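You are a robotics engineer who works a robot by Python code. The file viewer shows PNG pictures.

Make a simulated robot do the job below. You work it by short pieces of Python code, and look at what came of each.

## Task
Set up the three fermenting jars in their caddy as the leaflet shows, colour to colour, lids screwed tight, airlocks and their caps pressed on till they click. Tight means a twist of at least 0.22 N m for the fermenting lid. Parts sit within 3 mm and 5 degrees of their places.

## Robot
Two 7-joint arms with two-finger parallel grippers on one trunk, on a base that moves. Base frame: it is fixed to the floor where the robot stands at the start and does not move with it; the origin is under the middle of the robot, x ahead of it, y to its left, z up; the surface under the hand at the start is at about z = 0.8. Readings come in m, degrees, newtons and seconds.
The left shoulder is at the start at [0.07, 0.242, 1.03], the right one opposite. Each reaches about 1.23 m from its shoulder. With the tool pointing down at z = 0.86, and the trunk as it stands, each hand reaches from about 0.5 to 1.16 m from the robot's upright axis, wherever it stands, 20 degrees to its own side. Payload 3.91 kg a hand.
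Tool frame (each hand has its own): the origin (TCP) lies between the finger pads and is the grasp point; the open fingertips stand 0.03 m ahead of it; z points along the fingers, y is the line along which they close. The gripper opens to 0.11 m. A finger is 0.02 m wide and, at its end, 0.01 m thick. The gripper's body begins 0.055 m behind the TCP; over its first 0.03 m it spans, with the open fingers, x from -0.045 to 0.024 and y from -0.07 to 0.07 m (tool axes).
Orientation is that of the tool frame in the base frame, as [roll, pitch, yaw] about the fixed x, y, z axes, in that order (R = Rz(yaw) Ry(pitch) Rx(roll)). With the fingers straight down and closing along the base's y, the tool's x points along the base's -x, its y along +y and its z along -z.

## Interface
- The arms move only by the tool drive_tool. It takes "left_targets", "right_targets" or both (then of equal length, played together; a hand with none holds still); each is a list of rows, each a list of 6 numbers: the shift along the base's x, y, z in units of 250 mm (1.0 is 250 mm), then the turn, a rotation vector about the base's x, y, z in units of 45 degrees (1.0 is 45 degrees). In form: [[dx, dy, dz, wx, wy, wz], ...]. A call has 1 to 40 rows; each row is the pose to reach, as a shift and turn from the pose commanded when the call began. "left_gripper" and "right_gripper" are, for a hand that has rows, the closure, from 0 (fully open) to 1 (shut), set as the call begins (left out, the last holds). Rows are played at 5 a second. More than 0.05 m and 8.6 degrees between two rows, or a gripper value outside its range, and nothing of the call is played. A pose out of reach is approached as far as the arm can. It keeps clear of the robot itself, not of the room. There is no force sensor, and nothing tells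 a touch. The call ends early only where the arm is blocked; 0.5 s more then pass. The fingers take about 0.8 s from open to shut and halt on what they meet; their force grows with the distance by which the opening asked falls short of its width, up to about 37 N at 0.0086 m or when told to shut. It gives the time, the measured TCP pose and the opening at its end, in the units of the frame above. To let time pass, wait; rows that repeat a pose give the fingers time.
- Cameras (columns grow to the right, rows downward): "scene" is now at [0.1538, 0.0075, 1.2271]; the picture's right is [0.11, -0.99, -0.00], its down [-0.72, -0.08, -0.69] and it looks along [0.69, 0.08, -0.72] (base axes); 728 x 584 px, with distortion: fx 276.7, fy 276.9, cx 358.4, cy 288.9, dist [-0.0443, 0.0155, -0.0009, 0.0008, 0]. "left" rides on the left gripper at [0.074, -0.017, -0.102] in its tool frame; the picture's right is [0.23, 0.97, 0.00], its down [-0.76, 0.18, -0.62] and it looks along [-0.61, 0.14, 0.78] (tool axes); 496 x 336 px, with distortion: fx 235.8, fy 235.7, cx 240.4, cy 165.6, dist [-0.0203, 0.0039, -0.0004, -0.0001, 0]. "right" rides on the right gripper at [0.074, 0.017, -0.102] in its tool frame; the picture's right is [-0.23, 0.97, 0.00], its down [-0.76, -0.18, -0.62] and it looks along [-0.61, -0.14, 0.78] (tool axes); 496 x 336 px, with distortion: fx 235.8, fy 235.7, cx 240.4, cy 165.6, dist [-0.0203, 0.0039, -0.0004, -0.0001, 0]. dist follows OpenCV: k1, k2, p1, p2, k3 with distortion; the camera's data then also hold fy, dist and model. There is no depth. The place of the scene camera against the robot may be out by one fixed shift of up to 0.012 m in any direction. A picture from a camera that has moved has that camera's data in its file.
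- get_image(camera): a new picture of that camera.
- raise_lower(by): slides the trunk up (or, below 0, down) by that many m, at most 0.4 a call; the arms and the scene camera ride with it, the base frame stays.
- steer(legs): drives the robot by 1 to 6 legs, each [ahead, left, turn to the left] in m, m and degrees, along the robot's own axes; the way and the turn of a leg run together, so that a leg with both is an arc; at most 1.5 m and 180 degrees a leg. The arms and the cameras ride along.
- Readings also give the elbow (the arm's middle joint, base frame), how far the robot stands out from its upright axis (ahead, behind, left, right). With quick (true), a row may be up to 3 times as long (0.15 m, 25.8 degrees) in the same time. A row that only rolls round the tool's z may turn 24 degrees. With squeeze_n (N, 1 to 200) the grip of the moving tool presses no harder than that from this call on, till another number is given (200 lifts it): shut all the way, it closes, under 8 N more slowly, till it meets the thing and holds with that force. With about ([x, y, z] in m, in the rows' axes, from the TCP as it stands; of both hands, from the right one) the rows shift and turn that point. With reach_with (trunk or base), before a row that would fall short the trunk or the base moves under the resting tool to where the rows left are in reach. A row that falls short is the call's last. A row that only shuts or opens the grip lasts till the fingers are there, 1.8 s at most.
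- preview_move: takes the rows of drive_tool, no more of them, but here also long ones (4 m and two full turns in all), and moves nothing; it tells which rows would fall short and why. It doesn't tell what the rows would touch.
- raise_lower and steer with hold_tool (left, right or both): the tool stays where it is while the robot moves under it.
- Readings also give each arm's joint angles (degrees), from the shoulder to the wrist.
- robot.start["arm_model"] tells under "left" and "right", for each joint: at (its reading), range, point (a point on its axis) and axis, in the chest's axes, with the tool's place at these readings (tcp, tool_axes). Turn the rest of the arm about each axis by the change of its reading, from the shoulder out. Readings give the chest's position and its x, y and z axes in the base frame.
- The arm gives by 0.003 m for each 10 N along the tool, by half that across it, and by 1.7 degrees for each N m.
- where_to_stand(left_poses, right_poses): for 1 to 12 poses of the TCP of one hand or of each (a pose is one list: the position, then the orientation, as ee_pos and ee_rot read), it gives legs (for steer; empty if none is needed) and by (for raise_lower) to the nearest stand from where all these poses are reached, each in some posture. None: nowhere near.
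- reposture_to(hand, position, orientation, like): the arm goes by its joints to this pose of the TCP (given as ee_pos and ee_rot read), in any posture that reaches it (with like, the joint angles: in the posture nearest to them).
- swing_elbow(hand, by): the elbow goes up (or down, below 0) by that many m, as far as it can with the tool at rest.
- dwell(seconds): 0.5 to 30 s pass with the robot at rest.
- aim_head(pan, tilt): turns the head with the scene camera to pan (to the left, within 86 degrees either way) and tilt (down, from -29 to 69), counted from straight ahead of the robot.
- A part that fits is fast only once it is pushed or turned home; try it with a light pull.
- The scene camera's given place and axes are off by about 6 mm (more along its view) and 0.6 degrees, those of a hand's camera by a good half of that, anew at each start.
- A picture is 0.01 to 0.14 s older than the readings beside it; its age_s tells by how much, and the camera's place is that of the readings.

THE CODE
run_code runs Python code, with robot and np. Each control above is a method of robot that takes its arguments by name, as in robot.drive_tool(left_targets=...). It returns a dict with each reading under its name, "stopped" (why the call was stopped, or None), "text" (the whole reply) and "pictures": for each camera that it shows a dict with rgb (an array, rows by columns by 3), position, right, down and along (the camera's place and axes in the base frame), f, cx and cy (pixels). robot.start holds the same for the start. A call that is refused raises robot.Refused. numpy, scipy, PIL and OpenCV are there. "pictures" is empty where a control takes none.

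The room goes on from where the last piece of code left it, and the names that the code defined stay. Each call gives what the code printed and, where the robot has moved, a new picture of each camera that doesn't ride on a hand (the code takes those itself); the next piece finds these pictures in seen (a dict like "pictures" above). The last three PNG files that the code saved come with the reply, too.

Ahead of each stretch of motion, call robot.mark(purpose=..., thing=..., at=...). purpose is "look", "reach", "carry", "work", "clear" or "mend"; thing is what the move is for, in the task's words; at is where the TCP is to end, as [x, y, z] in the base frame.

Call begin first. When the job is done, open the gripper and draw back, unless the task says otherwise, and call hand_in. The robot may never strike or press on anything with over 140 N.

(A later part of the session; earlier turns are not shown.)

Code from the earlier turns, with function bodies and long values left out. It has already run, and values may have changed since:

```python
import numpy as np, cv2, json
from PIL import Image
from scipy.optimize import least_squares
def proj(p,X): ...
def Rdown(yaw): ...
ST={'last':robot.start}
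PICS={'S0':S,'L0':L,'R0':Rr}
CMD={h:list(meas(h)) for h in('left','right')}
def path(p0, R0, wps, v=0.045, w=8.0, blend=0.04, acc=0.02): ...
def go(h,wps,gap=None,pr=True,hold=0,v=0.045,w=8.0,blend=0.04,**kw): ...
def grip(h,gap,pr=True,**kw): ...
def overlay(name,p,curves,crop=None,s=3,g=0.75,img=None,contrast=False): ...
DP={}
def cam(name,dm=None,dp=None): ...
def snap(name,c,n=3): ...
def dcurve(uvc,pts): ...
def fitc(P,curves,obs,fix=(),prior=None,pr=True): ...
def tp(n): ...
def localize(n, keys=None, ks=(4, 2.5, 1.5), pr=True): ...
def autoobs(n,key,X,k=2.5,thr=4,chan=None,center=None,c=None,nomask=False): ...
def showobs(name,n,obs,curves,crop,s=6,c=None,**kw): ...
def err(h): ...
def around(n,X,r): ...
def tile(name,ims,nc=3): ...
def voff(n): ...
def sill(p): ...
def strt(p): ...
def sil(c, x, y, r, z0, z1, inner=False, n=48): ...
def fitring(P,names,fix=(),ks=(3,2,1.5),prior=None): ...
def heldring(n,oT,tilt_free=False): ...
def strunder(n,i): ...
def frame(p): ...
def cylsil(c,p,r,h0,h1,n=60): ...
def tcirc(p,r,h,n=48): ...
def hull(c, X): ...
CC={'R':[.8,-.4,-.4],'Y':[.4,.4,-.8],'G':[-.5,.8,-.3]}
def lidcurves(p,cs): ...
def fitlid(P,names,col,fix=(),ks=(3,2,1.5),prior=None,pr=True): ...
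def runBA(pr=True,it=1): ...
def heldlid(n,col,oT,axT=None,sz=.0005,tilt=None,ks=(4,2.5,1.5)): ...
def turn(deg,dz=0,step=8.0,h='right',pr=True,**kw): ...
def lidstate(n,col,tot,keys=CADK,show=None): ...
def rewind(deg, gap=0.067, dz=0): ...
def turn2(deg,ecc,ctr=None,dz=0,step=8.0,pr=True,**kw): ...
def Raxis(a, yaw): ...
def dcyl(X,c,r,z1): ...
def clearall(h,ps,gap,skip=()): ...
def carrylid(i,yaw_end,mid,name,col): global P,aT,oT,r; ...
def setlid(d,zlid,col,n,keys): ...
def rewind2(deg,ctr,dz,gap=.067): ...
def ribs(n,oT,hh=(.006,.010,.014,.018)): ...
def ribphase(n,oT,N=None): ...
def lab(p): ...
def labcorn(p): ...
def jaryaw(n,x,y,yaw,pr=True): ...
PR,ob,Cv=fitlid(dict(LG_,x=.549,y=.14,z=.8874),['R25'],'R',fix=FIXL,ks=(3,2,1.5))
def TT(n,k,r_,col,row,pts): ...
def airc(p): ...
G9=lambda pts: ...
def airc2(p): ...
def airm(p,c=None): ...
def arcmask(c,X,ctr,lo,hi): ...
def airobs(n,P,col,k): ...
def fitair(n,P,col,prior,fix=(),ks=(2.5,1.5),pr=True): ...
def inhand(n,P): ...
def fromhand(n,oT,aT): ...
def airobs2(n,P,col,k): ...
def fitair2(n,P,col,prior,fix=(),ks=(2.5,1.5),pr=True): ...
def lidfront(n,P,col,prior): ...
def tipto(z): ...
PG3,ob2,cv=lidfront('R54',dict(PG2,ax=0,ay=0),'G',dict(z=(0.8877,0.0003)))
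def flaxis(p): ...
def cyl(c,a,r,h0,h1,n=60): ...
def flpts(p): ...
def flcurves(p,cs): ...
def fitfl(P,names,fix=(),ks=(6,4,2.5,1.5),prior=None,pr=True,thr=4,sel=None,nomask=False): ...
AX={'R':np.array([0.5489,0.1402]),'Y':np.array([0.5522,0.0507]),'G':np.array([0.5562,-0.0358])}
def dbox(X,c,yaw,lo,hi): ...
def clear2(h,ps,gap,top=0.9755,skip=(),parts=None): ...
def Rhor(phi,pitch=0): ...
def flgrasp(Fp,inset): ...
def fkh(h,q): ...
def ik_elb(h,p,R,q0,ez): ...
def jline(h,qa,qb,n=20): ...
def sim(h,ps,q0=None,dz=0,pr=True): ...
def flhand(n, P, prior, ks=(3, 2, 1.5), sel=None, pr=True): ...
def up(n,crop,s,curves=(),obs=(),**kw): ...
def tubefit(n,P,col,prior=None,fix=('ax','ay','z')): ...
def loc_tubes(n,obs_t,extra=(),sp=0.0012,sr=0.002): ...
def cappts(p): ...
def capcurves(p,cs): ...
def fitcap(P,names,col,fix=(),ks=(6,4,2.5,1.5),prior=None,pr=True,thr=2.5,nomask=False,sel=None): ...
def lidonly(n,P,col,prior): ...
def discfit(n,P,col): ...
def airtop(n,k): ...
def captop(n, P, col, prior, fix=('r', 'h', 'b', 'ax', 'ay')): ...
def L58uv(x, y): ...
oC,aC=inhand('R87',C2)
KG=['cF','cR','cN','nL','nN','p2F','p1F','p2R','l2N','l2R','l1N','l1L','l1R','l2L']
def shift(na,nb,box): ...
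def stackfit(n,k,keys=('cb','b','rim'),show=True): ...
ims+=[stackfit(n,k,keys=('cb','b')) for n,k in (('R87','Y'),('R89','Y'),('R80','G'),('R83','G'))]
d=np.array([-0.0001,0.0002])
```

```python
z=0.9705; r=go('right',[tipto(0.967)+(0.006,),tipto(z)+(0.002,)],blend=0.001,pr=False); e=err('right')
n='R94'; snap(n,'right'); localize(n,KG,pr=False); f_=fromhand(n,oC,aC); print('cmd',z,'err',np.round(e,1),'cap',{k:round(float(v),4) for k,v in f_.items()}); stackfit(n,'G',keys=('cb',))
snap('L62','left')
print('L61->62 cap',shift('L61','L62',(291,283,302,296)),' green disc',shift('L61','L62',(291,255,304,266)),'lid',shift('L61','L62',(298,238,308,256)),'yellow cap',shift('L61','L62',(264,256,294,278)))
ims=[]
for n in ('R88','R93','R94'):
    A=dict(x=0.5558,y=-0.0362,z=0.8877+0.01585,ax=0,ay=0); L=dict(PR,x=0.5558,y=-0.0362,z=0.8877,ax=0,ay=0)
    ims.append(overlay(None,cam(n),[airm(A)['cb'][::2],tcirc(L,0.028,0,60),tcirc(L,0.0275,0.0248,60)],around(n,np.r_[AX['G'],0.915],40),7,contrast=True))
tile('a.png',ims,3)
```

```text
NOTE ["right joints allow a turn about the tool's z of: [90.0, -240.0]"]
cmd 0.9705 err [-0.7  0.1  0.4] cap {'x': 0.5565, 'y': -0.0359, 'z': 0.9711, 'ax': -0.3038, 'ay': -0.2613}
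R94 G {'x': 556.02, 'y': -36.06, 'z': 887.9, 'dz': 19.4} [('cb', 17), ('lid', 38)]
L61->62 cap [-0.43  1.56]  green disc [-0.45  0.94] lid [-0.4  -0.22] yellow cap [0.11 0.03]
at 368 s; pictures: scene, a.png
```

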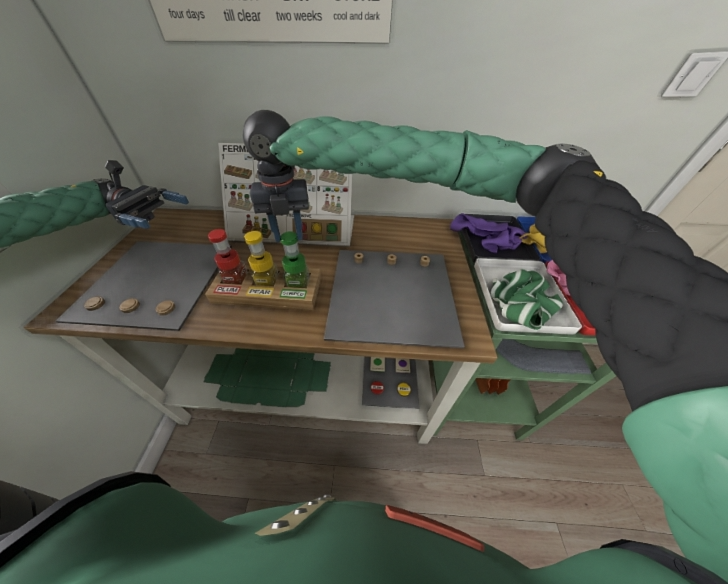

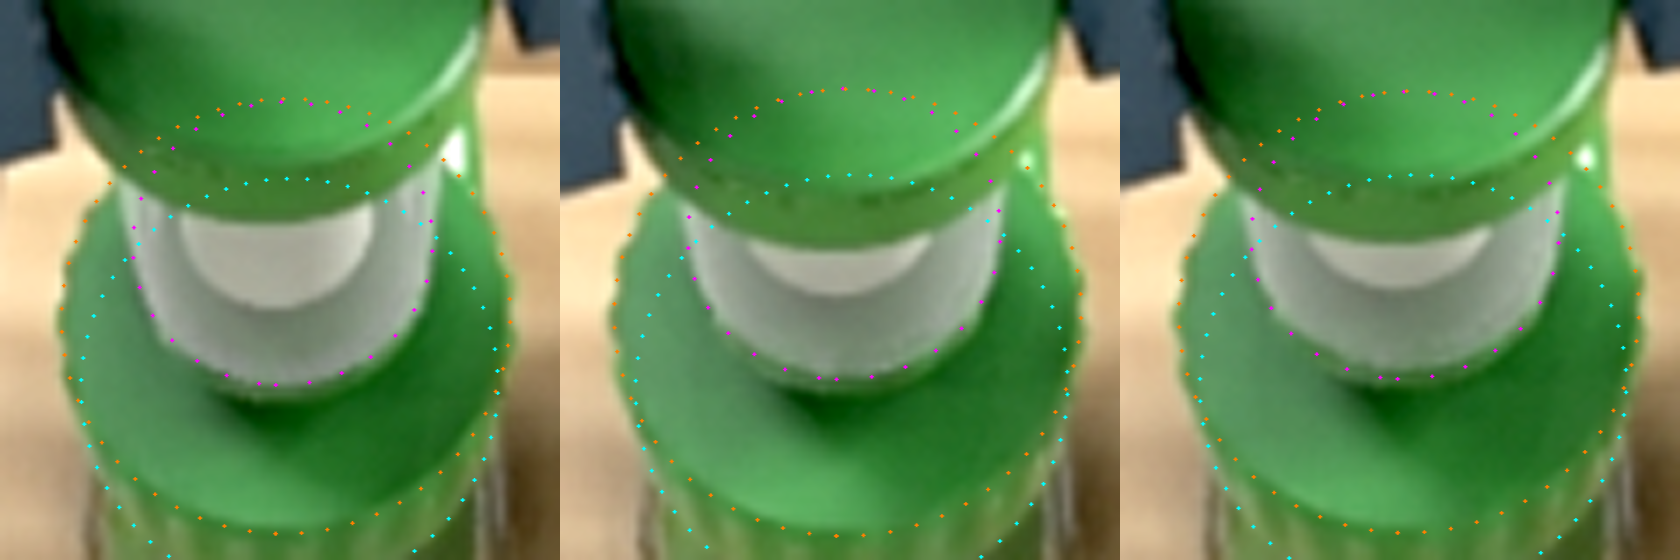

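```python
robot.mark(purpose='mend',thing='green airlock',at=[0.5557,-0.0362,1.017])
z=0.9665+0.0185; r=go('right',[tipto(z)+(0.008,)],pr=False); e=err('right')
n='R95'; snap(n,'right'); localize(n,KG,pr=False); f_=fromhand(n,oC,aC); print('cmd',z,'err',np.round(e,1),'cap',{k:round(float(v),4) for k,v in f_.items()})
PG4,ob2,cv2_=lidonly(n,dict(PG3,ax=0,ay=0),'G',dict(z=(0.8877,0.0002)))
A=dict(x=f_['x'],y=f_['y'],z=f_['z']-0.0628,ax=0,ay=0)
for k in (2.5,1.5):
    ob=[o for o in airobs2(n,A,'G',k) if o[1]=='cb']; A=fitc(A,airm,ob,fix=('z','ax','ay'),pr=k==1.5)
snap('L63','left')
tile('a.png',[showobs(None,n,ob+ob2,[airm(A)['cb'],cv2_['s']],(205,155,300,300),5),up('L63',(275,228,315,305),10)],2)
```

```text
NOTE ["right joints allow a turn about the tool's z of: [100.0, -240.0]"]
cmd 0.985 err [-0.3 -0.1  0.4] cap {'x': 0.5557, 'y': -0.0359, 'z': 0.9855, 'ax': -0.2761, 'ay': -0.3162}
x=0.5558(0.0001) y=-0.0362(0.0001) z=0.8877(0.0001) rms 0.33
x=0.5553(0.0001) y=-0.0361(0.0001) rms 0.21
at 368 s; pictures: scene, a.png
```

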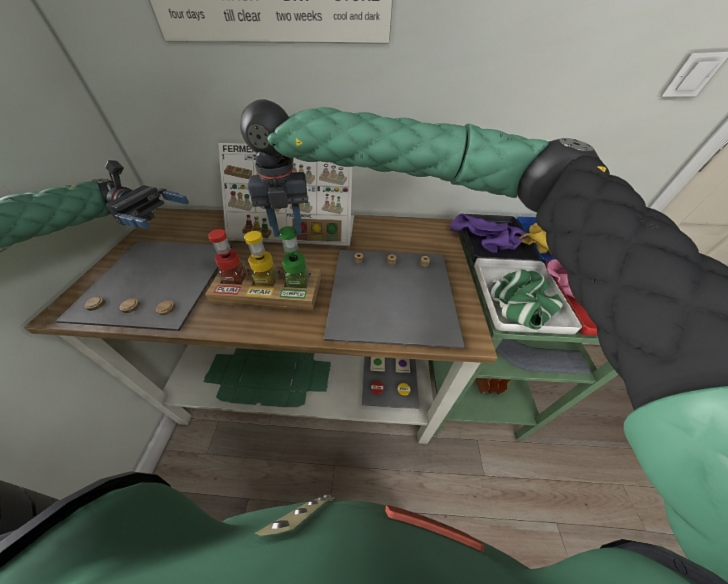

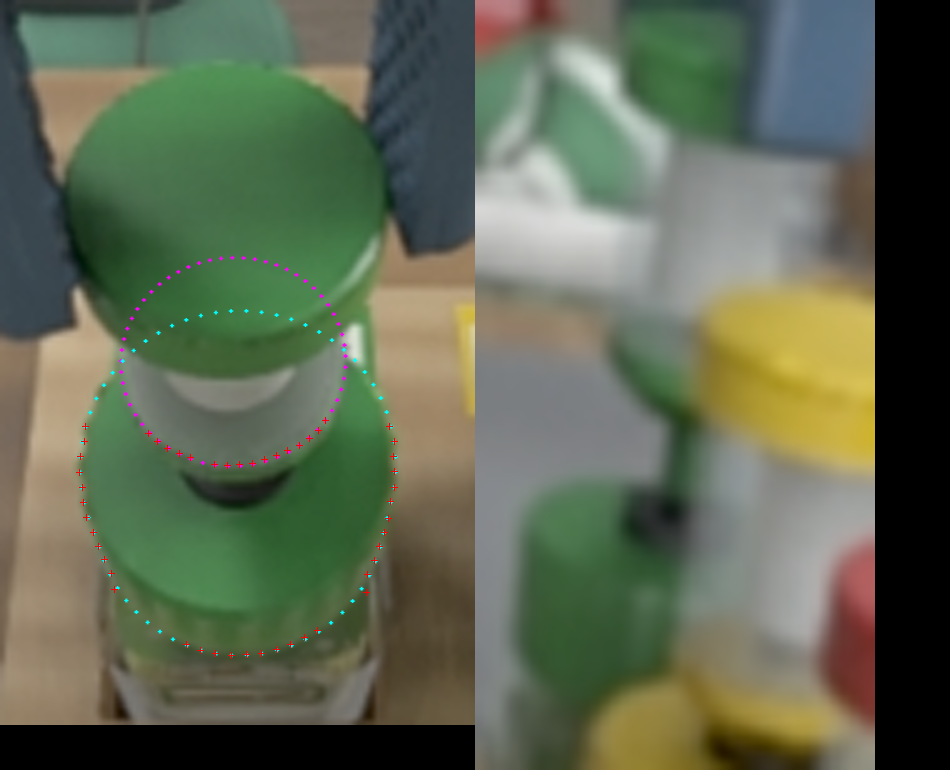

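```python
robot.mark(purpose='mend',thing='green airlock',at=[0.5557,-0.0362,0.9988])
d=d+np.array([0.0005,0.0])
z=0.972; r=go('right',[tipto(0.982)+(0.005,),tipto(z)+(0.006,)],blend=0.001,pr=False); e=err('right'); print(z,np.round(e,1))
assert e[2]<2.5
z=0.9600; r=go('right',[tipto(z)+(0.006,)],pr=False); e=err('right'); n='R96'; snap(n,'right'); localize(n,KG,pr=False); f_=fromhand(n,oC,aC)
print('cmd',z,'err',np.round(e,1),'cap',{k:round(float(v),4) for k,v in f_.items()},'force~',round((f_['z']-z)*3333,1)); stackfit(n,'G',keys=('cb',)); snap('L64','left')
print('L61->64 cap',shift('L61','L64',(291,283,302,296)),' green disc',shift('L61','L64',(291,255,304,266)),'lid',shift('L61','L64',(298,238,308,256)),'yellow cap',shift('L61','L64',(264,256,294,278)))
```

```text
NOTE ["right joints allow a turn about the tool's z of: [130.0, -240.0]"]
0.972 [ 0.5 -0.4  1. ]
NOTE ["right joints allow a turn about the tool's z of: [100.0, -240.0]"]
cmd 0.96 err [0.8 0.7 7.7] cap {'x': 0.5565, 'y': -0.0356, 'z': 0.968, 'ax': -0.2055, 'ay': -0.4167} force~ 26.8
R96 G {'x': 555.8, 'y': -35.97, 'z': 887.89, 'dz': 15.74} [('cb', 17), ('lid', 44)]
L61->64 cap [ 0.63 -0.11]  green disc [0.45 0.34] lid [0.32 0.22] yellow cap [-0.1  -0.16]
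at 370 s; pictures: scene
```

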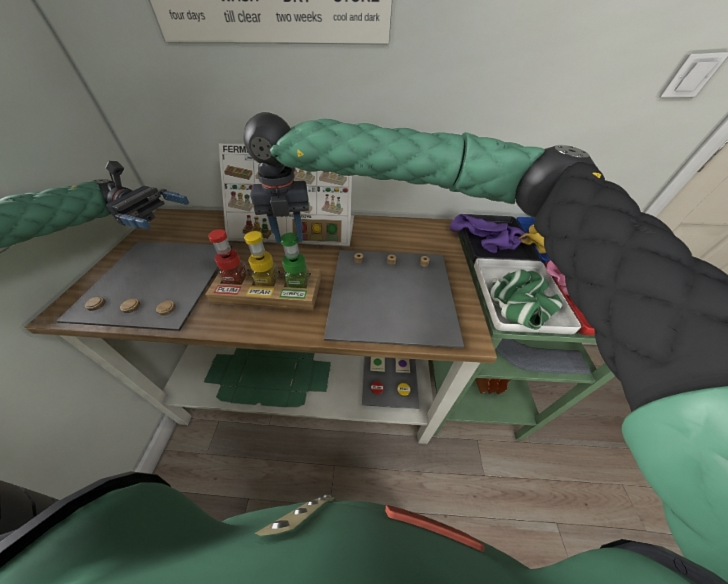

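```python
z=0.9708; r=go('right',[tipto(0.967)+(0.006,),tipto(z)+(0.002,)],blend=0.001,pr=False); e=err('right')
n='R97'; snap(n,'right'); localize(n,KG,pr=False); f_=fromhand(n,oC,aC); print('cmd',z,'err',np.round(e,1),'cap',{k:round(float(v),4) for k,v in f_.items()}); stackfit(n,'G',keys=('cb',))
snap('L65','left')
print('L64->65 cap',shift('L64','L65',(291,283,302,296)),' green disc',shift('L64','L65',(291,255,304,266)),'lid',shift('L64','L65',(298,238,308,256)),'yellow cap',shift('L64','L65',(264,256,294,278)))
tile('a.png',[overlay(None,cam(n),[],(205,155,300,310),4) for n in ('R96','R97')]+[up(n,(270,215,320,305),7) for n in ('L64','L65')],4)
```

```text
NOTE ["right joints allow a turn about the tool's z of: [90.0, -240.0]"]
cmd 0.9708 err [-0.2  0.2 -0. ] cap {'x': 0.5569, 'y': -0.036, 'z': 0.9715, 'ax': -0.2636, 'ay': -0.2382}
R97 G {'x': 556.0, 'y': -36.11, 'z': 887.82, 'dz': 18.72} [('cb', 17), ('lid', 40)]
L64->65 cap [-0.67  2.24]  green disc [-0.53  1.58] lid [-0.51 -0.  ] yellow cap [-0.2   0.07]
at 371 s; pictures: scene, a.png
```

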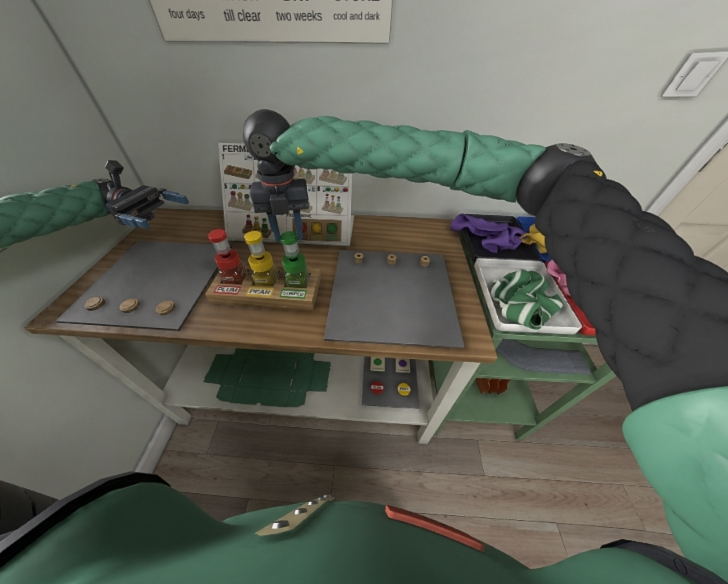

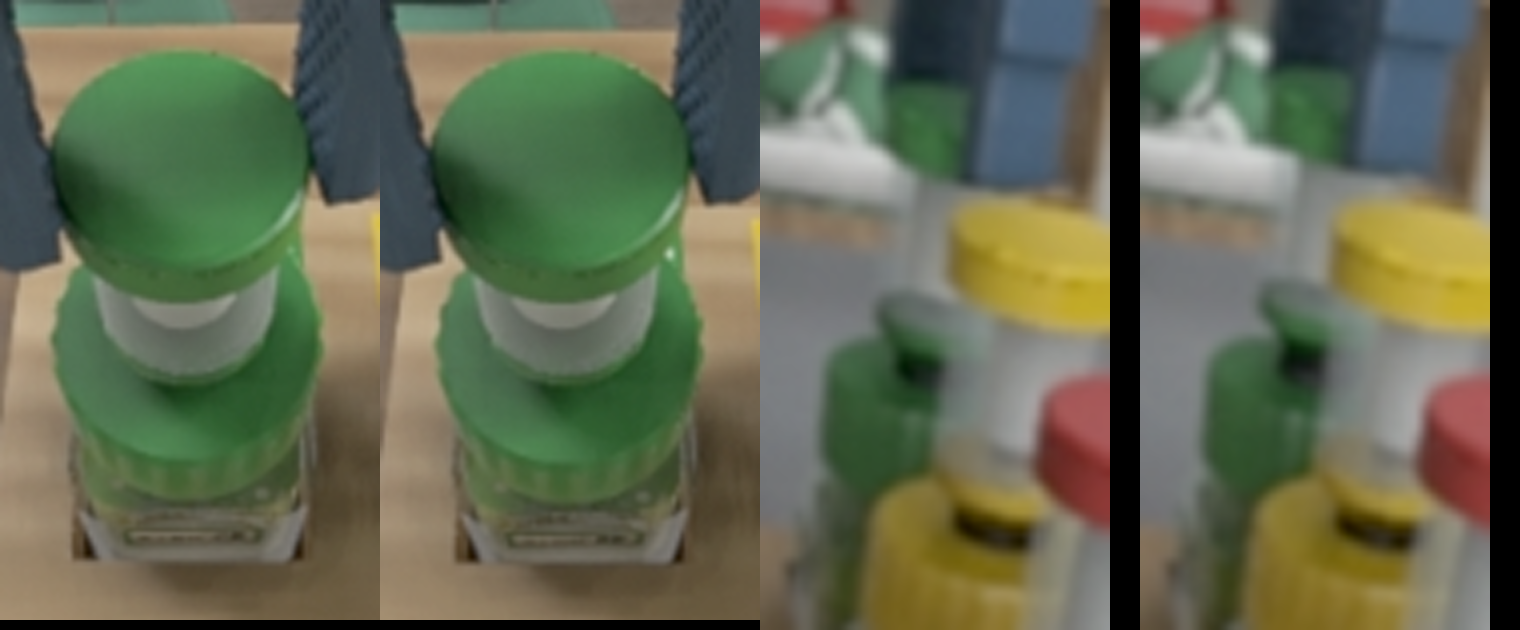

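```python
for a,b_,k in (('R43','R44','R'),('R49','R50','Y'),('R55','R56','G'),('R75','R76','R'),('R82','R83','Y'),('R89','R90','G'),('R96','R97','G')):
    lidbox=(228,262,280,282) if int(a[1:])<60 else (228,265,280,286)
    print(k,a,b_,'tool dz mm',round((tp(b_)[0][2]-tp(a)[0][2])*1e3,1),'lid shift in hand camera px',shift(a,b_,lidbox))
print('red  L54->55 lid',shift('L54','L55',(252,168,296,204)),'cap',shift('L54','L55',(268,230,281,252)),'label',shift('L54','L55',(236,140,252,168)))
print('yellow L56->57 lid',shift('L56','L57',(282,208,305,236)),'cap',shift('L56','L57',(264,258,278,274)),'red cap',shift('L56','L57',(248,228,280,250)))
tile('a.png',[overlay(None,cam(n),[],(200,120,300,300),3) for n in ('R43','R44','R49','R50','R55','R56')],6)
```

```text
R R43 R44 tool dz mm 3.2 lid shift in hand camera px [0.07 0.03]
Y R49 R50 tool dz mm 1.6 lid shift in hand camera px [ 0.01 -0.03]
G R55 R56 tool dz mm 1.7 lid shift in hand camera px [0.06 0.05]
R R75 R76 tool dz mm 1.2 lid shift in hand camera px [-0.17 -0.08]
Y R82 R83 tool dz mm 1.9 lid shift in hand camera px [-0.37  0.2 ]
G R89 R90 tool dz mm 3.6 lid shift in hand camera px [0.13 1.83]
G R96 R97 tool dz mm 3.4 lid shift in hand camera px [0.34 0.97]
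red  L54->55 lid [-0.04  1.19] cap [-0.14  1.42] label [-0.33  0.15]
yellow L56->57 lid [-0.52  1.62] cap [-0.68  1.89] red cap [-0.84  0.53]
at 371 s; pictures: a.png
```

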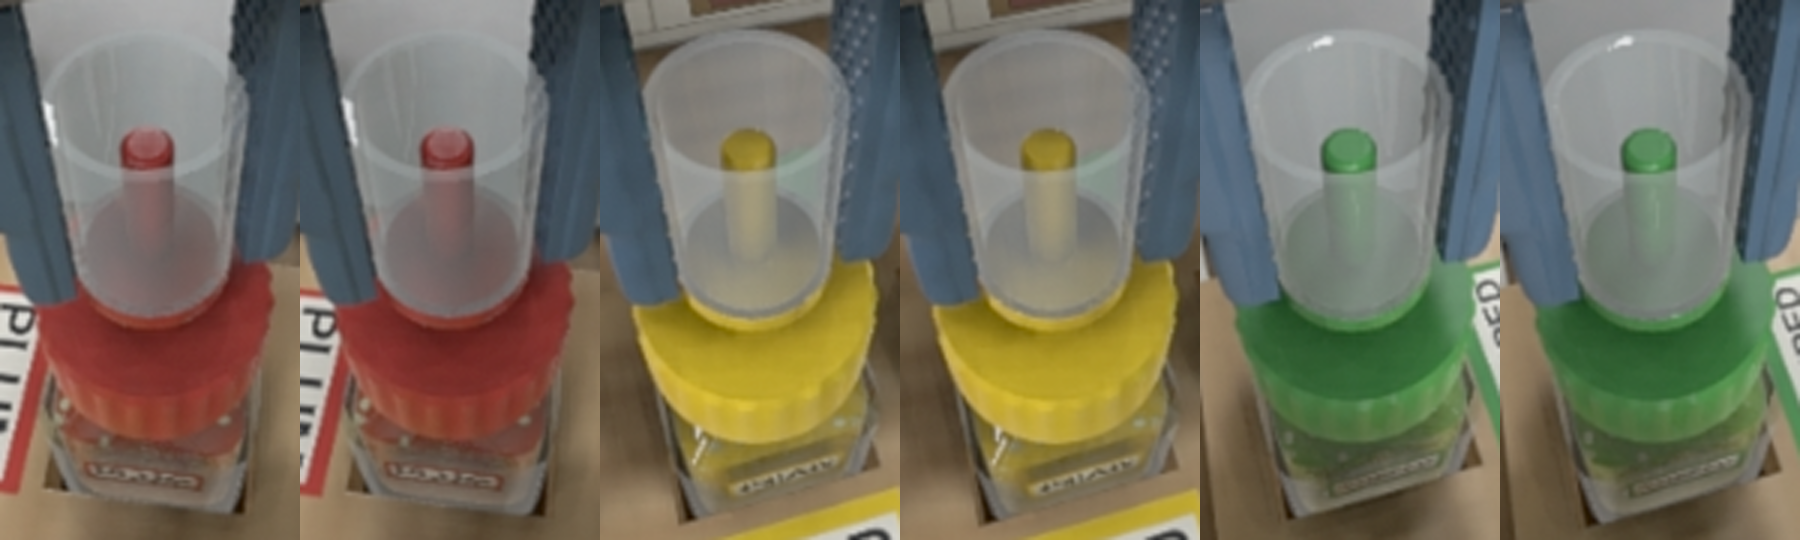

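```python
def sidefit(n,green=True,show=None):
    AXn={'R':(0.5483,0.1403),'Y':(0.5516,0.0505),'G':(0.5558,-0.0362)}
    def shapes(k,dzc=0,dzd=0,dx=0):
        x,y=AXn[k]; x+=dx; L=dict(PR,x=x,y=y,z=0.8877,ax=0,ay=0); C=dict(x=x,y=y,z=0.9663+dzc,ax=0,ay=0,r=0.02,h=0.012,b=0.001); A=dict(x=x,y=y,z=0.9035+dzd,ax=0,ay=0)
        return {'lid':np.vstack([tcirc(L,.028,0,60),tcirc(L,.028,.0239,60),tcirc(L,.0265,.0254,60)]),'cap':cappts(C),'disc':np.vstack([tcirc(A,.0171,.0272,60),tcirc(A,.017,.022,60),tcirc(A,.009,.0145,60)])}
    DP.setdefault(n,np.zeros(6)); x=np.r_[DP[n],0,0,0]
    items=[('R','cap'),('Y','cap'),('R','lid'),('Y','lid'),('G','lid'),('G','disc')]+([('G','cap')] if green else [])
    def S(x,k,p): return shapes(k,*( (x[6],x[7],x[8]) if k=='G' else (0,0,0)))[p]
    for kk in (3,2,1.3):
        c=cam(n,dp=x[:6]); ob=[]
        for k,p in items:
            o=autoobs(n,p,hull(c,S(x,k,p)),kk,2.0,CC[k],c=c,nomask=True)[2]
            if k=='G' and len(o):
                ctr=proj(c,S(x,k,p).mean(0)); o=o[o[:,0]<ctr[0]-2]
            ob.append(o)
        def f(x):
            c=cam(n,dp=x[:6]); return np.r_[np.concatenate([dcurve(proj(c,hull(c,S(x,k,p))),o)/0.3 for (k,p),o in zip(items,ob) if len(o)]),x[:6]/np.r_[[.002]*3,[.004]*3],x[6:8]/0.005,x[8]/0.0005]
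        s=least_squares(f,x,x_scale='jac',loss='soft_l1'); x=s.x
    DP[n]=x[:6]; print(n,'cap dz %.2f disc dz %.2f dx %.2f'%tuple(x[6:]*1e3),[len(o) for o in ob])
    c=cam(n); return up(n,(245,200,320,305),7,[hull(c,S(x,k,p)) for k,p in items],[(n,'',o) for o in ob if len(o)])
ims=[sidefit('L58',False)]+[sidefit(n) for n in ('L59','L61','L64','L65','L60')]
tile('a.png',[ims[0],ims[3],ims[4]],3)
for n in ('R90','R93','R94','R95','R96','R97'): print(n,'disc vs R89',shift('R89',n,(236,243,268,251)),'cap',shift('R89',n,(236,226,266,234)))
```

```text
L58 cap dz 0.00 disc dz 0.97 dx -0.72 [31, 29, 36, 19, 11, 4]
L59 cap dz 0.34 disc dz 0.45 dx -0.72 [32, 30, 36, 19, 11, 5, 9]
L61 cap dz 0.44 disc dz 0.41 dx -0.67 [32, 29, 37, 19, 11, 5, 10]
L64 cap dz 0.24 disc dz 0.74 dx -0.90 [31, 30, 36, 19, 12, 3, 10]
L65 cap dz 3.84 disc dz 3.40 dx -0.26 [31, 29, 37, 19, 10, 7, 10]
L60 cap dz 4.29 disc dz -7.02 dx -0.47 [31, 30, 37, 20, 12, 3, 8]
R90 disc vs R89 [0.24 0.2 ] cap [ 0.05 -0.06]
R93 disc vs R89 [-0.14 -0.13] cap [-0.01  0.03]
R94 disc vs R89 [ 0.1 -0. ] cap [0.03 0.01]
R95 disc vs R89 [0.42 0.12] cap [0.05 0.03]
R96 disc vs R89 [0.15 0.13] cap [ 0.  -0.1]
R97 disc vs R89 [0.08 0.12] cap [ 0.01 -0.03]
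at 371 s; pictures: a.png
```

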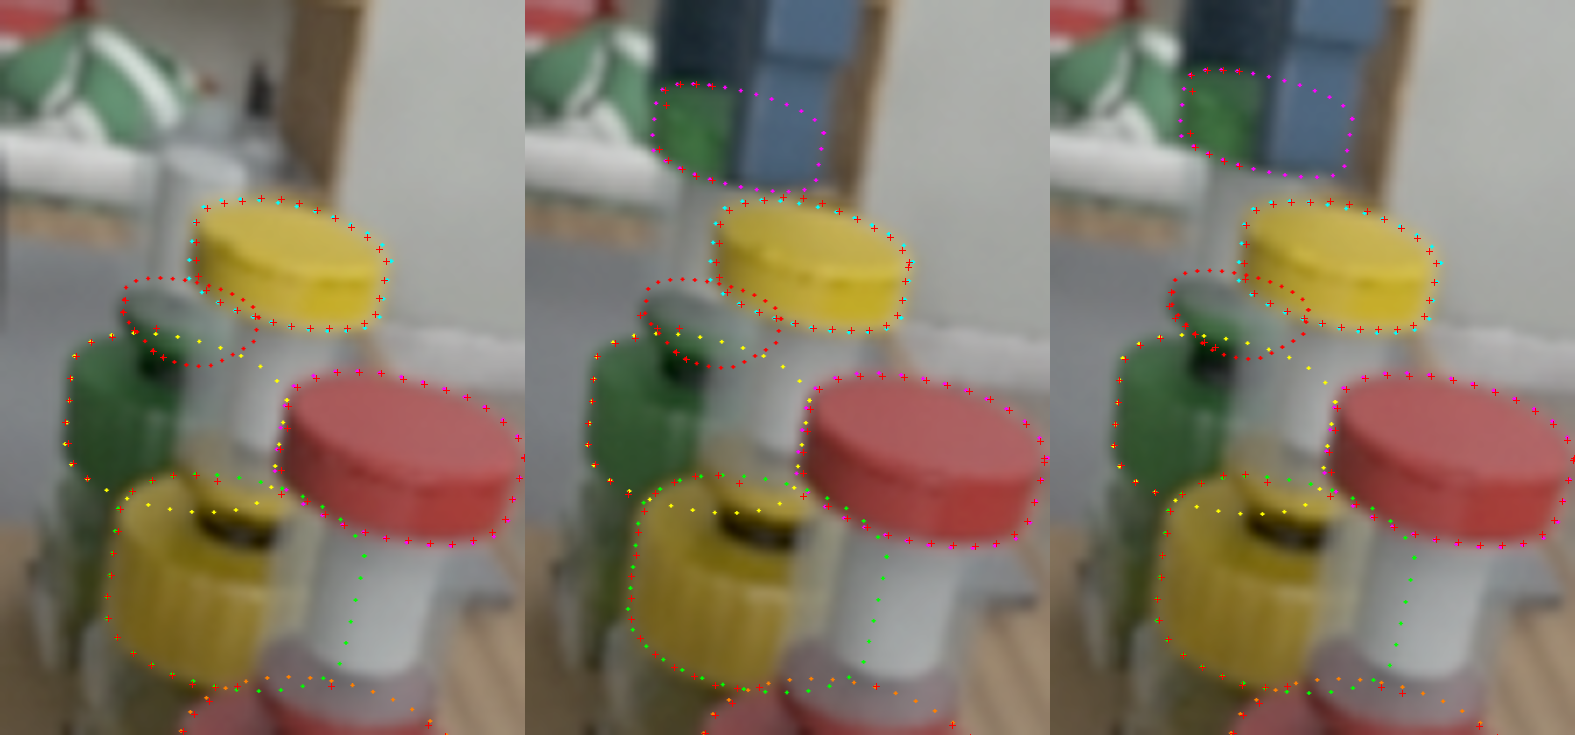

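```python
robot.mark(purpose='mend',thing='green airlock',at=[0.5557,-0.0362,0.9995])
d=d+np.array([-0.0001,-0.0002])
def stat(n,z):
    e=err('right'); snap(n,'right'); localize(n,KG,pr=False); f_=fromhand(n,oC,aC)
    print('cmd',z,'err',np.round(e,1),'cap',{k:round(float(v),4) for k,v in f_.items()},'force~',round((f_['z']-z)*3333,1)); stackfit(n,'G',keys=('cb',))
z=0.954; r=go('right',[tipto(z)+(0.004,)],pr=False,hold=1); stat('R98',z); snap('L66','left')
z=0.9698; r=go('right',[tipto(0.966)+(0.004,),tipto(z)+(0.0015,)],blend=0.001,pr=False); stat('R99',z); snap('L67','left')
print('lid in hand camera',shift('R98','R99',(228,265,280,286)))
print('L66->67 cap',shift('L66','L67',(291,283,302,296)),' green disc',shift('L66','L67',(291,255,304,266)),'lid',shift('L66','L67',(298,238,308,256)),'yellow cap',shift('L66','L67',(264,256,294,278)))
tile('a.png',[overlay(None,cam(n),[],(205,155,300,310),4) for n in ('R98','R99')]+[up(n,(270,215,320,305),7) for n in ('L66','L67')],4)
```

```text
NOTE ["right joints allow a turn about the tool's z of: [100.0, -240.0]"]
cmd 0.954 err [ 0.7  0.8 11.6] cap {'x': 0.5566, 'y': -0.0362, 'z': 0.9664, 'ax': -0.1406, 'ay': -0.3681} force~ 41.5
R98 G {'x': 555.88, 'y': -36.34, 'z': 887.73, 'dz': 16.28} [('cb', 17), ('lid', 42)]
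NOTE ["right joints allow a turn about the tool's z of: [90.0, -240.0]"]
cmd 0.9698 err [-0.2 -0.5 -1.1] cap {'x': 0.5563, 'y': -0.0364, 'z': 0.9697, 'ax': -0.1641, 'ay': -0.3468} force~ -0.4
R99 G {'x': 555.81, 'y': -36.3, 'z': 887.8, 'dz': 20.59} [('cb', 17), ('lid', 40)]
lid in hand camera [0.15 1.26]
L66->67 cap [-0.74  1.93]  green disc [-0.71  1.73] lid [-0.47 -0.  ] yellow cap [-0.26 -0.19]
at 374 s; pictures: scene, a.png
```

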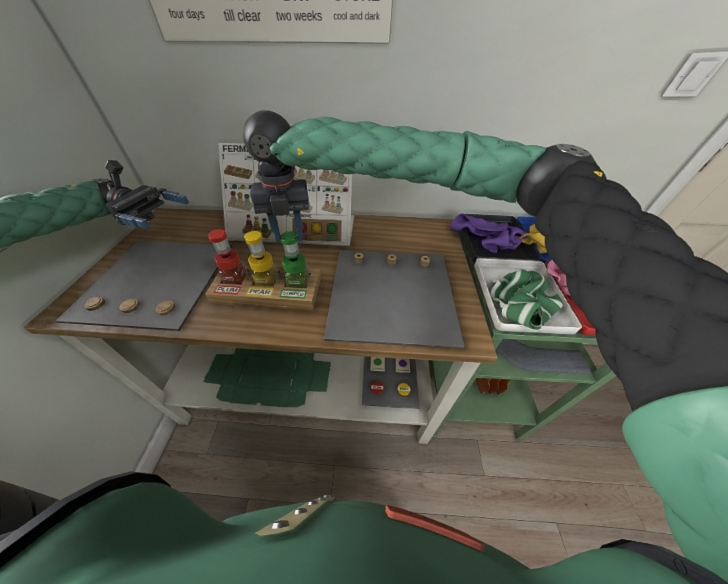

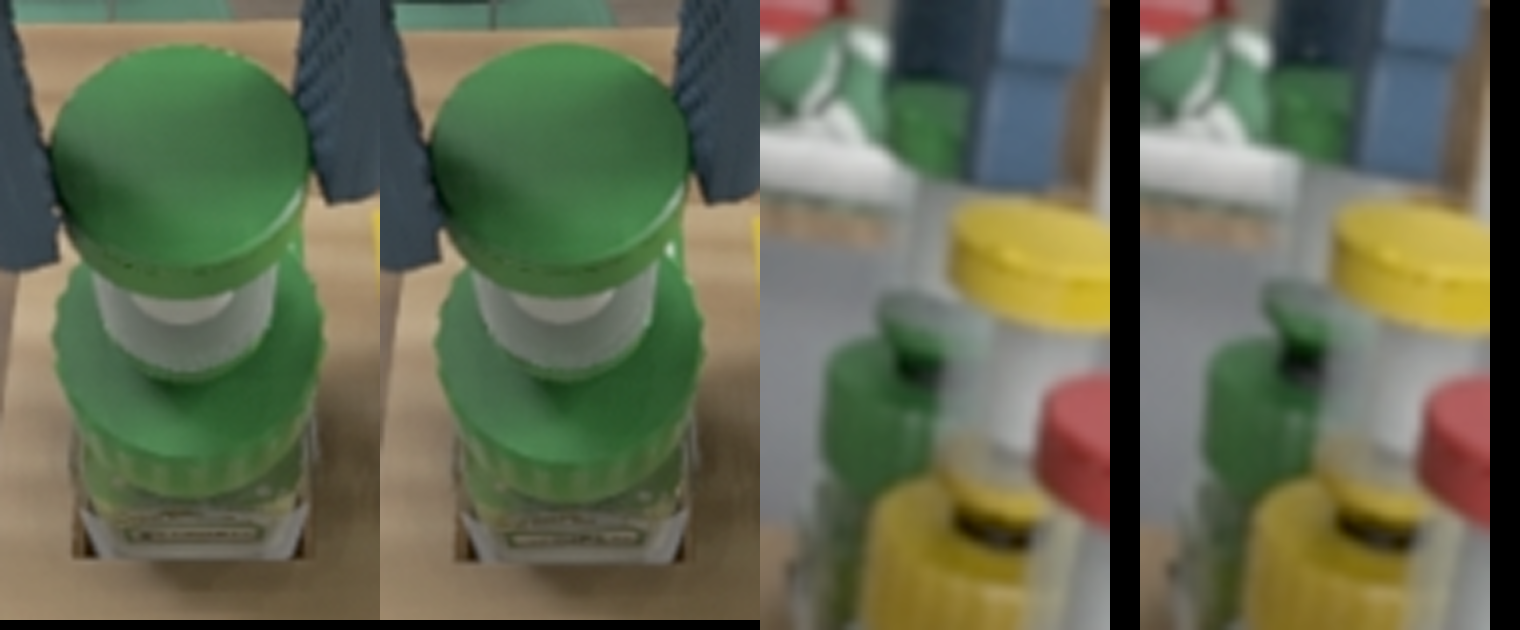

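```python
AX['G']=np.array([0.5558,-0.0362])
Rp=Rhor(120); gp=np.r_[AX['G'],0.9495]-Rp[:,2]*0.004
pre=gp-Rp[:,2]*0.085+[0,0,0.005]
p0=tipto(0.9664)[0]
for mid,yaw in (((0.625,-0.17,1.02),70),((0.64,-0.19,1.0),90)):
    wps=[(p0+[0,0,0.04],None),(np.array(mid),Rdown(yaw))]
    ps=path(p0,CMD['right'][1],wps,blend=0.02); q,E=sim('right',ps); qa=q[-1]
    qb,e=ik_elb('right',pre,Rp,np.array([80,26,-90,95,-5,50,-95.]),1.07)
    pj,E=jline('right',qa,qb); print(np.round(qb),round(e,3),'elb',np.round(E[-1],3),E[:,2].min().round(3)); print(np.round(np.array([a for a,_ in pj[::3]]),3)); clear2('right',pj,0.056,top=0.979)
print('approach'); pa=path(pre,Rp,[(gp,None,0.005)]); sim('right',pa,qb); clear2('right',pa,0.056,top=0.979,skip=('G',)); clear2('right',[(gp-[0,0,0.002],Rp)],0.034,top=0.979,skip=('G',))
```

```text
n 10 q end [ 90.  20. -83. 100. -89.  96.  10.] qmin [ 90.   7. -85.  97. -89.  95.  10.] qmax [ 92.  20. -83. 100. -87.  96.  75.] 
  maxdq [1. 2. 1. 1. 1. 1. 9.] elb end [ 0.493 -0.649  1.162] min z 1.162 max y -0.531 err 0.0002
[  81.   26.  -98.   92.   -0.   54. -105.] 0.0 elb [ 0.464 -0.711  1.07 ] 1.07
[[ 0.625 -0.17   1.02 ]
 [ 0.594 -0.159  0.989]
 [ 0.569 -0.147  0.972]
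 [ 0.553 -0.135  0.966]
 [ 0.55  -0.124  0.965]
 [ 0.563 -0.116  0.965]
 [ 0.589 -0.113  0.959]]
   body [('airG', 82.0), ('lidG', 98.5), ('jarG', 98.8)]
   cam [('airG', 102.2), ('lidG', 153.8), ('airY', 155.6)]
   wrist [('table', 89.7), ('airG', 130.9), ('leaf', 134.1)]
   fing [('airG', 17.4), ('lidG', 28.0), ('jarG', 52.4)]
  n 12 q end [ 89.  21. -84.  99. -90.  95. -12.] qmin [ 89.   7. -85.  97. -90.  95. -12.] qmax [ 92.  21. -83.  99. -87.  96.  75.] 
  maxdq [1. 2. 1. 0. 1. 1. 9.] elb end [ 0.488 -0.665  1.152] min z 1.152 max y -0.531 err 0.0002
[  81.   26.  -98.   92.   -0.   54. -105.] 0.0 elb [ 0.464 -0.711  1.07 ] 1.07
[[ 0.64  -0.19   1.   ]
 [ 0.607 -0.175  0.972]
 [ 0.579 -0.16   0.957]
 [ 0.56  -0.144  0.954]
 [ 0.556 -0.13   0.956]
 [ 0.566 -0.12   0.959]
 [ 0.59  -0.114  0.957]]
   body [('airG', 87.6), ('leaf', 99.2), ('caddy', 102.9)]
   cam [('airG', 103.6), ('lidG', 153.6), ('airY', 162.4)]
   wrist [('table', 89.7), ('leaf', 134.4), ('airG', 137.8)]
   fing [('airG', 21.9), ('lidG', 27.8), ('jarG', 50.3)]
approach
  n 18 q end [  80.   21.  -97.   94.   -0.   46. -105.] qmin [  80.   21.  -98.   93.   -0.   46. -105.] qmax [  80.   26.  -97.   94.   -0.   53. -105.] 
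  maxdq [0. 0. 0. 0. 0. 0. 0.] elb end [ 0.479 -0.664  1.058] min z 1.058 max y -0.664 err 0.0
   body [('jarG', 30.3), ('lidG', 30.8), ('caddy', 65.1)]
   cam [('lidG', 117.6), ('jarG', 136.4), ('airY', 154.4)]
   wrist [('lidG', 73.7), ('jarG', 78.3), ('table', 84.7)]
   fing [('lidG', 26.5), ('airY', 33.9), ('lidY', 34.8)]
   body [('jarG', 29.0), ('lidG', 30.8), ('caddy', 63.1)]
   cam [('lidG', 116.0), ('jarG', 134.7), ('airY', 153.8)]
   wrist [('lidG', 73.2), ('jarG', 77.3), ('table', 82.7)]
   fing [('lidG', 24.5), ('lidY', 34.4), ('airY', 35.4)]
at 374 s; pictures: none, as the robot has not moved
```

```python
robot.mark(purpose='mend',thing='green airlock',at=list(gp))
r=go('right',[tipto(0.9664)+(0.005,)],pr=False); print(err('right'))
grip('right',0.056,pr=False)
p0=CMD['right'][0].copy(); pre=gp-Rp[:,2]*0.10+[0,0,0.005]
r=go('right',[(p0+[0,0,0.04],None),(np.array([0.63,-0.185,1.02]),Rdown(65))],blend=0.02,pr=False)
qa=np.array(ST['last']['right_joint angles']); qb,e=ik_elb('right',pre,Rp,np.array([80,26,-90,95,-5,50,-95.]),1.07)
pj,E=jline('right',qa,qb); clear2('right',pj,0.056,top=0.979)
r=robot.reposture_to(hand='right',position=[float(v) for v in pre],orientation=[-60.0,-90.0,0.0],like=[float(v) for v in qb]); ST['last']=r
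print(r['stopped'],r['right_joint angles'],r['right_elbow']); CMD['right']=[pre.copy(),Rp.copy()]; print(err('right'))
n='R100'; snap(n,'right'); Image.fromarray(up(n,(100,90,380,336),4.5)).save('a.png')
```

```text
NOTE ["right joints allow a turn about the tool's z of: [90.0, -240.0]"]
[-0.5    -0.1    -0.5376]
NOTE ["right joints allow a turn about the tool's z of: [90.0, -240.0]"]
NOTE ["right joints allow a turn about the tool's z of: [160.0, -180.0]"]
   body [('leaf', 97.8), ('airG', 98.4), ('table', 109.2)]
   cam [('airG', 111.0), ('lidG', 158.0), ('airY', 168.9)]
   wrist [('table', 89.7), ('leaf', 136.1), ('airG', 146.1)]
   fing [('airG', 33.0), ('lidG', 37.2), ('jarG', 58.2)]
None [80.4, 27.1, -97.2, 91.4, -1.3, 55.2, -104.0] [0.4595, -0.7237, 1.0653]
[ 1.5    -0.1334 -0.5   ]
at 381 s; pictures: scene, a.png
```

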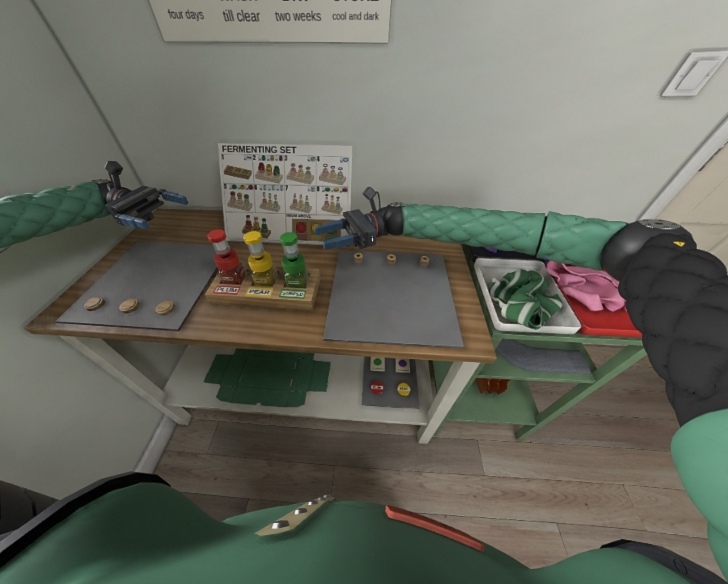

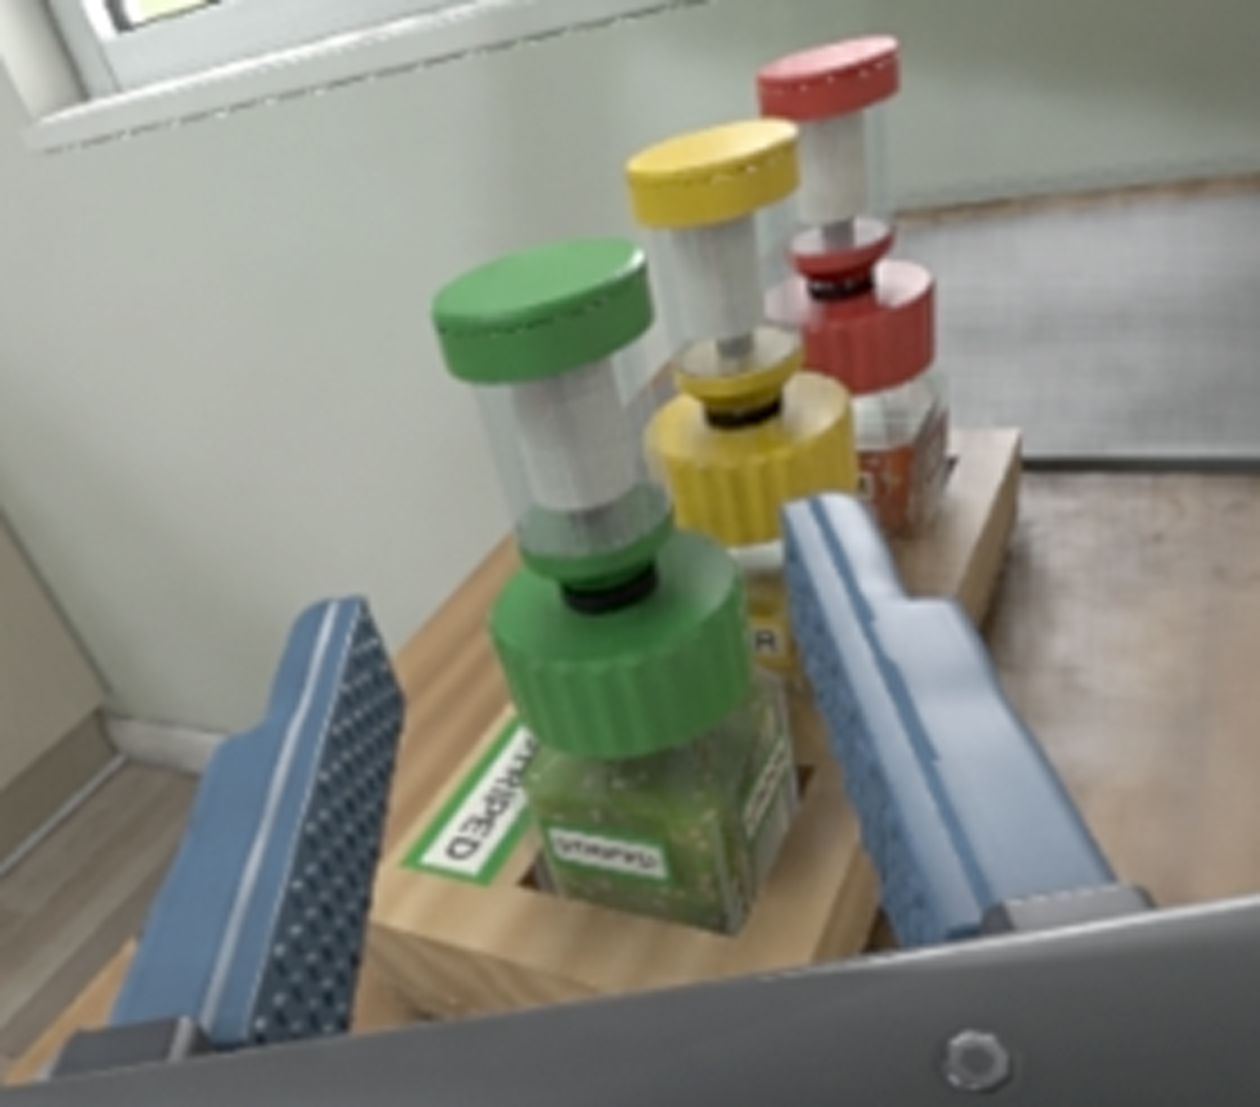

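```python
AXn={'R':(0.5483,0.1403),'Y':(0.5516,0.0505),'G':(0.5558,-0.0363)}
def shp(k,dc=(0,0,0),dl=(0,0,0)):
    x,y=AXn[k]; L=dict(PR,x=x+dl[0],y=y+dl[1],z=0.8877+dl[2],ax=0,ay=0); C=dict(x=x+dc[0],y=y+dc[1],z=0.9663+dc[2],ax=0,ay=0,r=0.02,h=0.012,b=0.001)
    return {'lid':np.vstack([tcirc(L,.028,0,60),tcirc(L,.028,.0239,60),tcirc(L,.0265,.0254,60)]),'cap':cappts(C)}
def locside(n,items,free=(),d0=None,crop=(100,90,380,336),s=4,ks=(5,3,2,1.3)):
    x=np.r_[DP.get(n,np.zeros(6)) if d0 is None else d0,np.zeros(3*len(free))]
    def S(x,k,p):
        if (k,p) in free:
            i=6+3*free.index((k,p)); return shp(k,x[i:i+3],x[i:i+3])[p]
        return shp(k)[p]
    for kk in ks:
        c=cam(n,dp=x[:6]); ob=[autoobs(n,p,hull(c,S(x,k,p)),kk,2.5,CC[k],c=c,nomask=(p=='cap'))[2] for k,p in items]
        def f(x):
            c=cam(n,dp=x[:6]); return np.r_[np.concatenate([dcurve(proj(c,hull(c,S(x,k,p))),o)/0.4 for (k,p),o in zip(items,ob) if len(o)]),x[:6]/np.r_[[.0015]*3,[.003]*3],x[6:]/0.003]
        x=least_squares(f,x,x_scale='jac',loss='soft_l1').x
    DP[n]=x[:6]; print(n,'dp',np.round(x[:3]*1e3,1),np.round(np.degrees(x[3:6]),2),'free',np.round(x[6:]*1e3,2),[len(o) for o in ob],'tool',cam(n)['tool'][0],'voff',voff(n))
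    c=cam(n); return up(n,crop,s,[hull(c,S(x,k,p)) for k,p in items],[(n,'',o) for o in ob if len(o)]),x
ALL=[(k,p) for k in 'RYG' for p in ('cap','lid')]
im,x=locside('R100',ALL,free=[('G','cap')]); Image.fromarray(im).save('a.png')
```

```text
R100 dp [ 0.3  1.1 -1.5] [-0.04  0.19  0.39] free [-2.31  2.67  0.27] [28, 19, 34, 23, 43, 45] tool [ 0.6093 -0.1251  0.9527] voff [-0.0015 -0.0012  0.0018]
at 381 s; pictures: a.png
```

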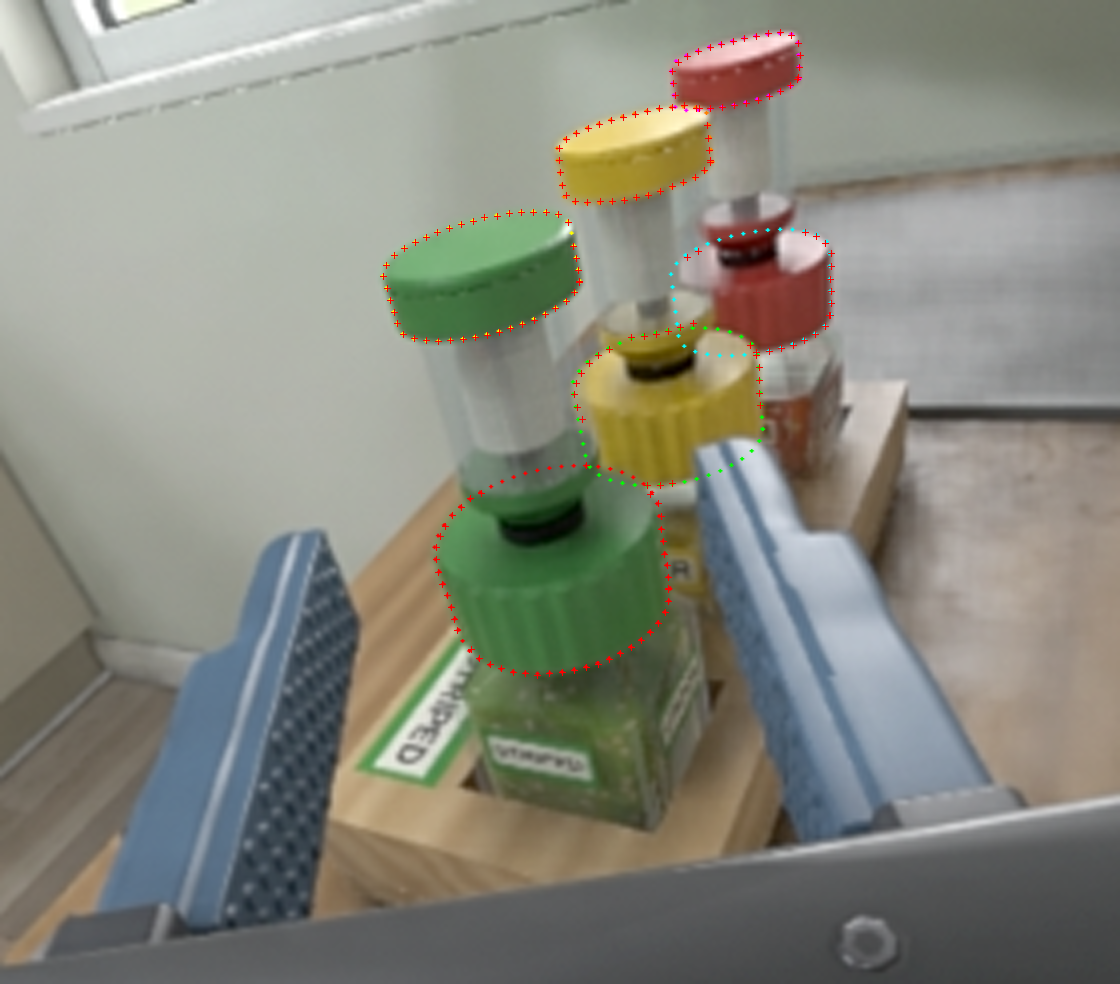

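```python
n='R100'; c=cam(n); ims=[]
for k,rr in (('G',30),('Y',22),('R',17)):
    x_,y_=AXn[k]; A=dict(x=x_,y=y_,z=0.9035,ax=0,ay=0); L=dict(PR,x=x_,y=y_,z=0.8877,ax=0,ay=0)
    cr=around(n,np.r_[x_,y_,0.922],rr)
    ims.append(up(n,cr,270/rr,[],contrast=True))
    ims.append(up(n,cr,270/rr,[tcirc(A,.0171,.0272,30),tcirc(A,.017,.021,30),tcirc(L,.0109,.0254,24),tcirc(L,.0109,.0303,24)],contrast=True))
tile('a.png',ims[0::2]+ims[1::2],3)
```

```text
at 381 s; pictures: a.png
```

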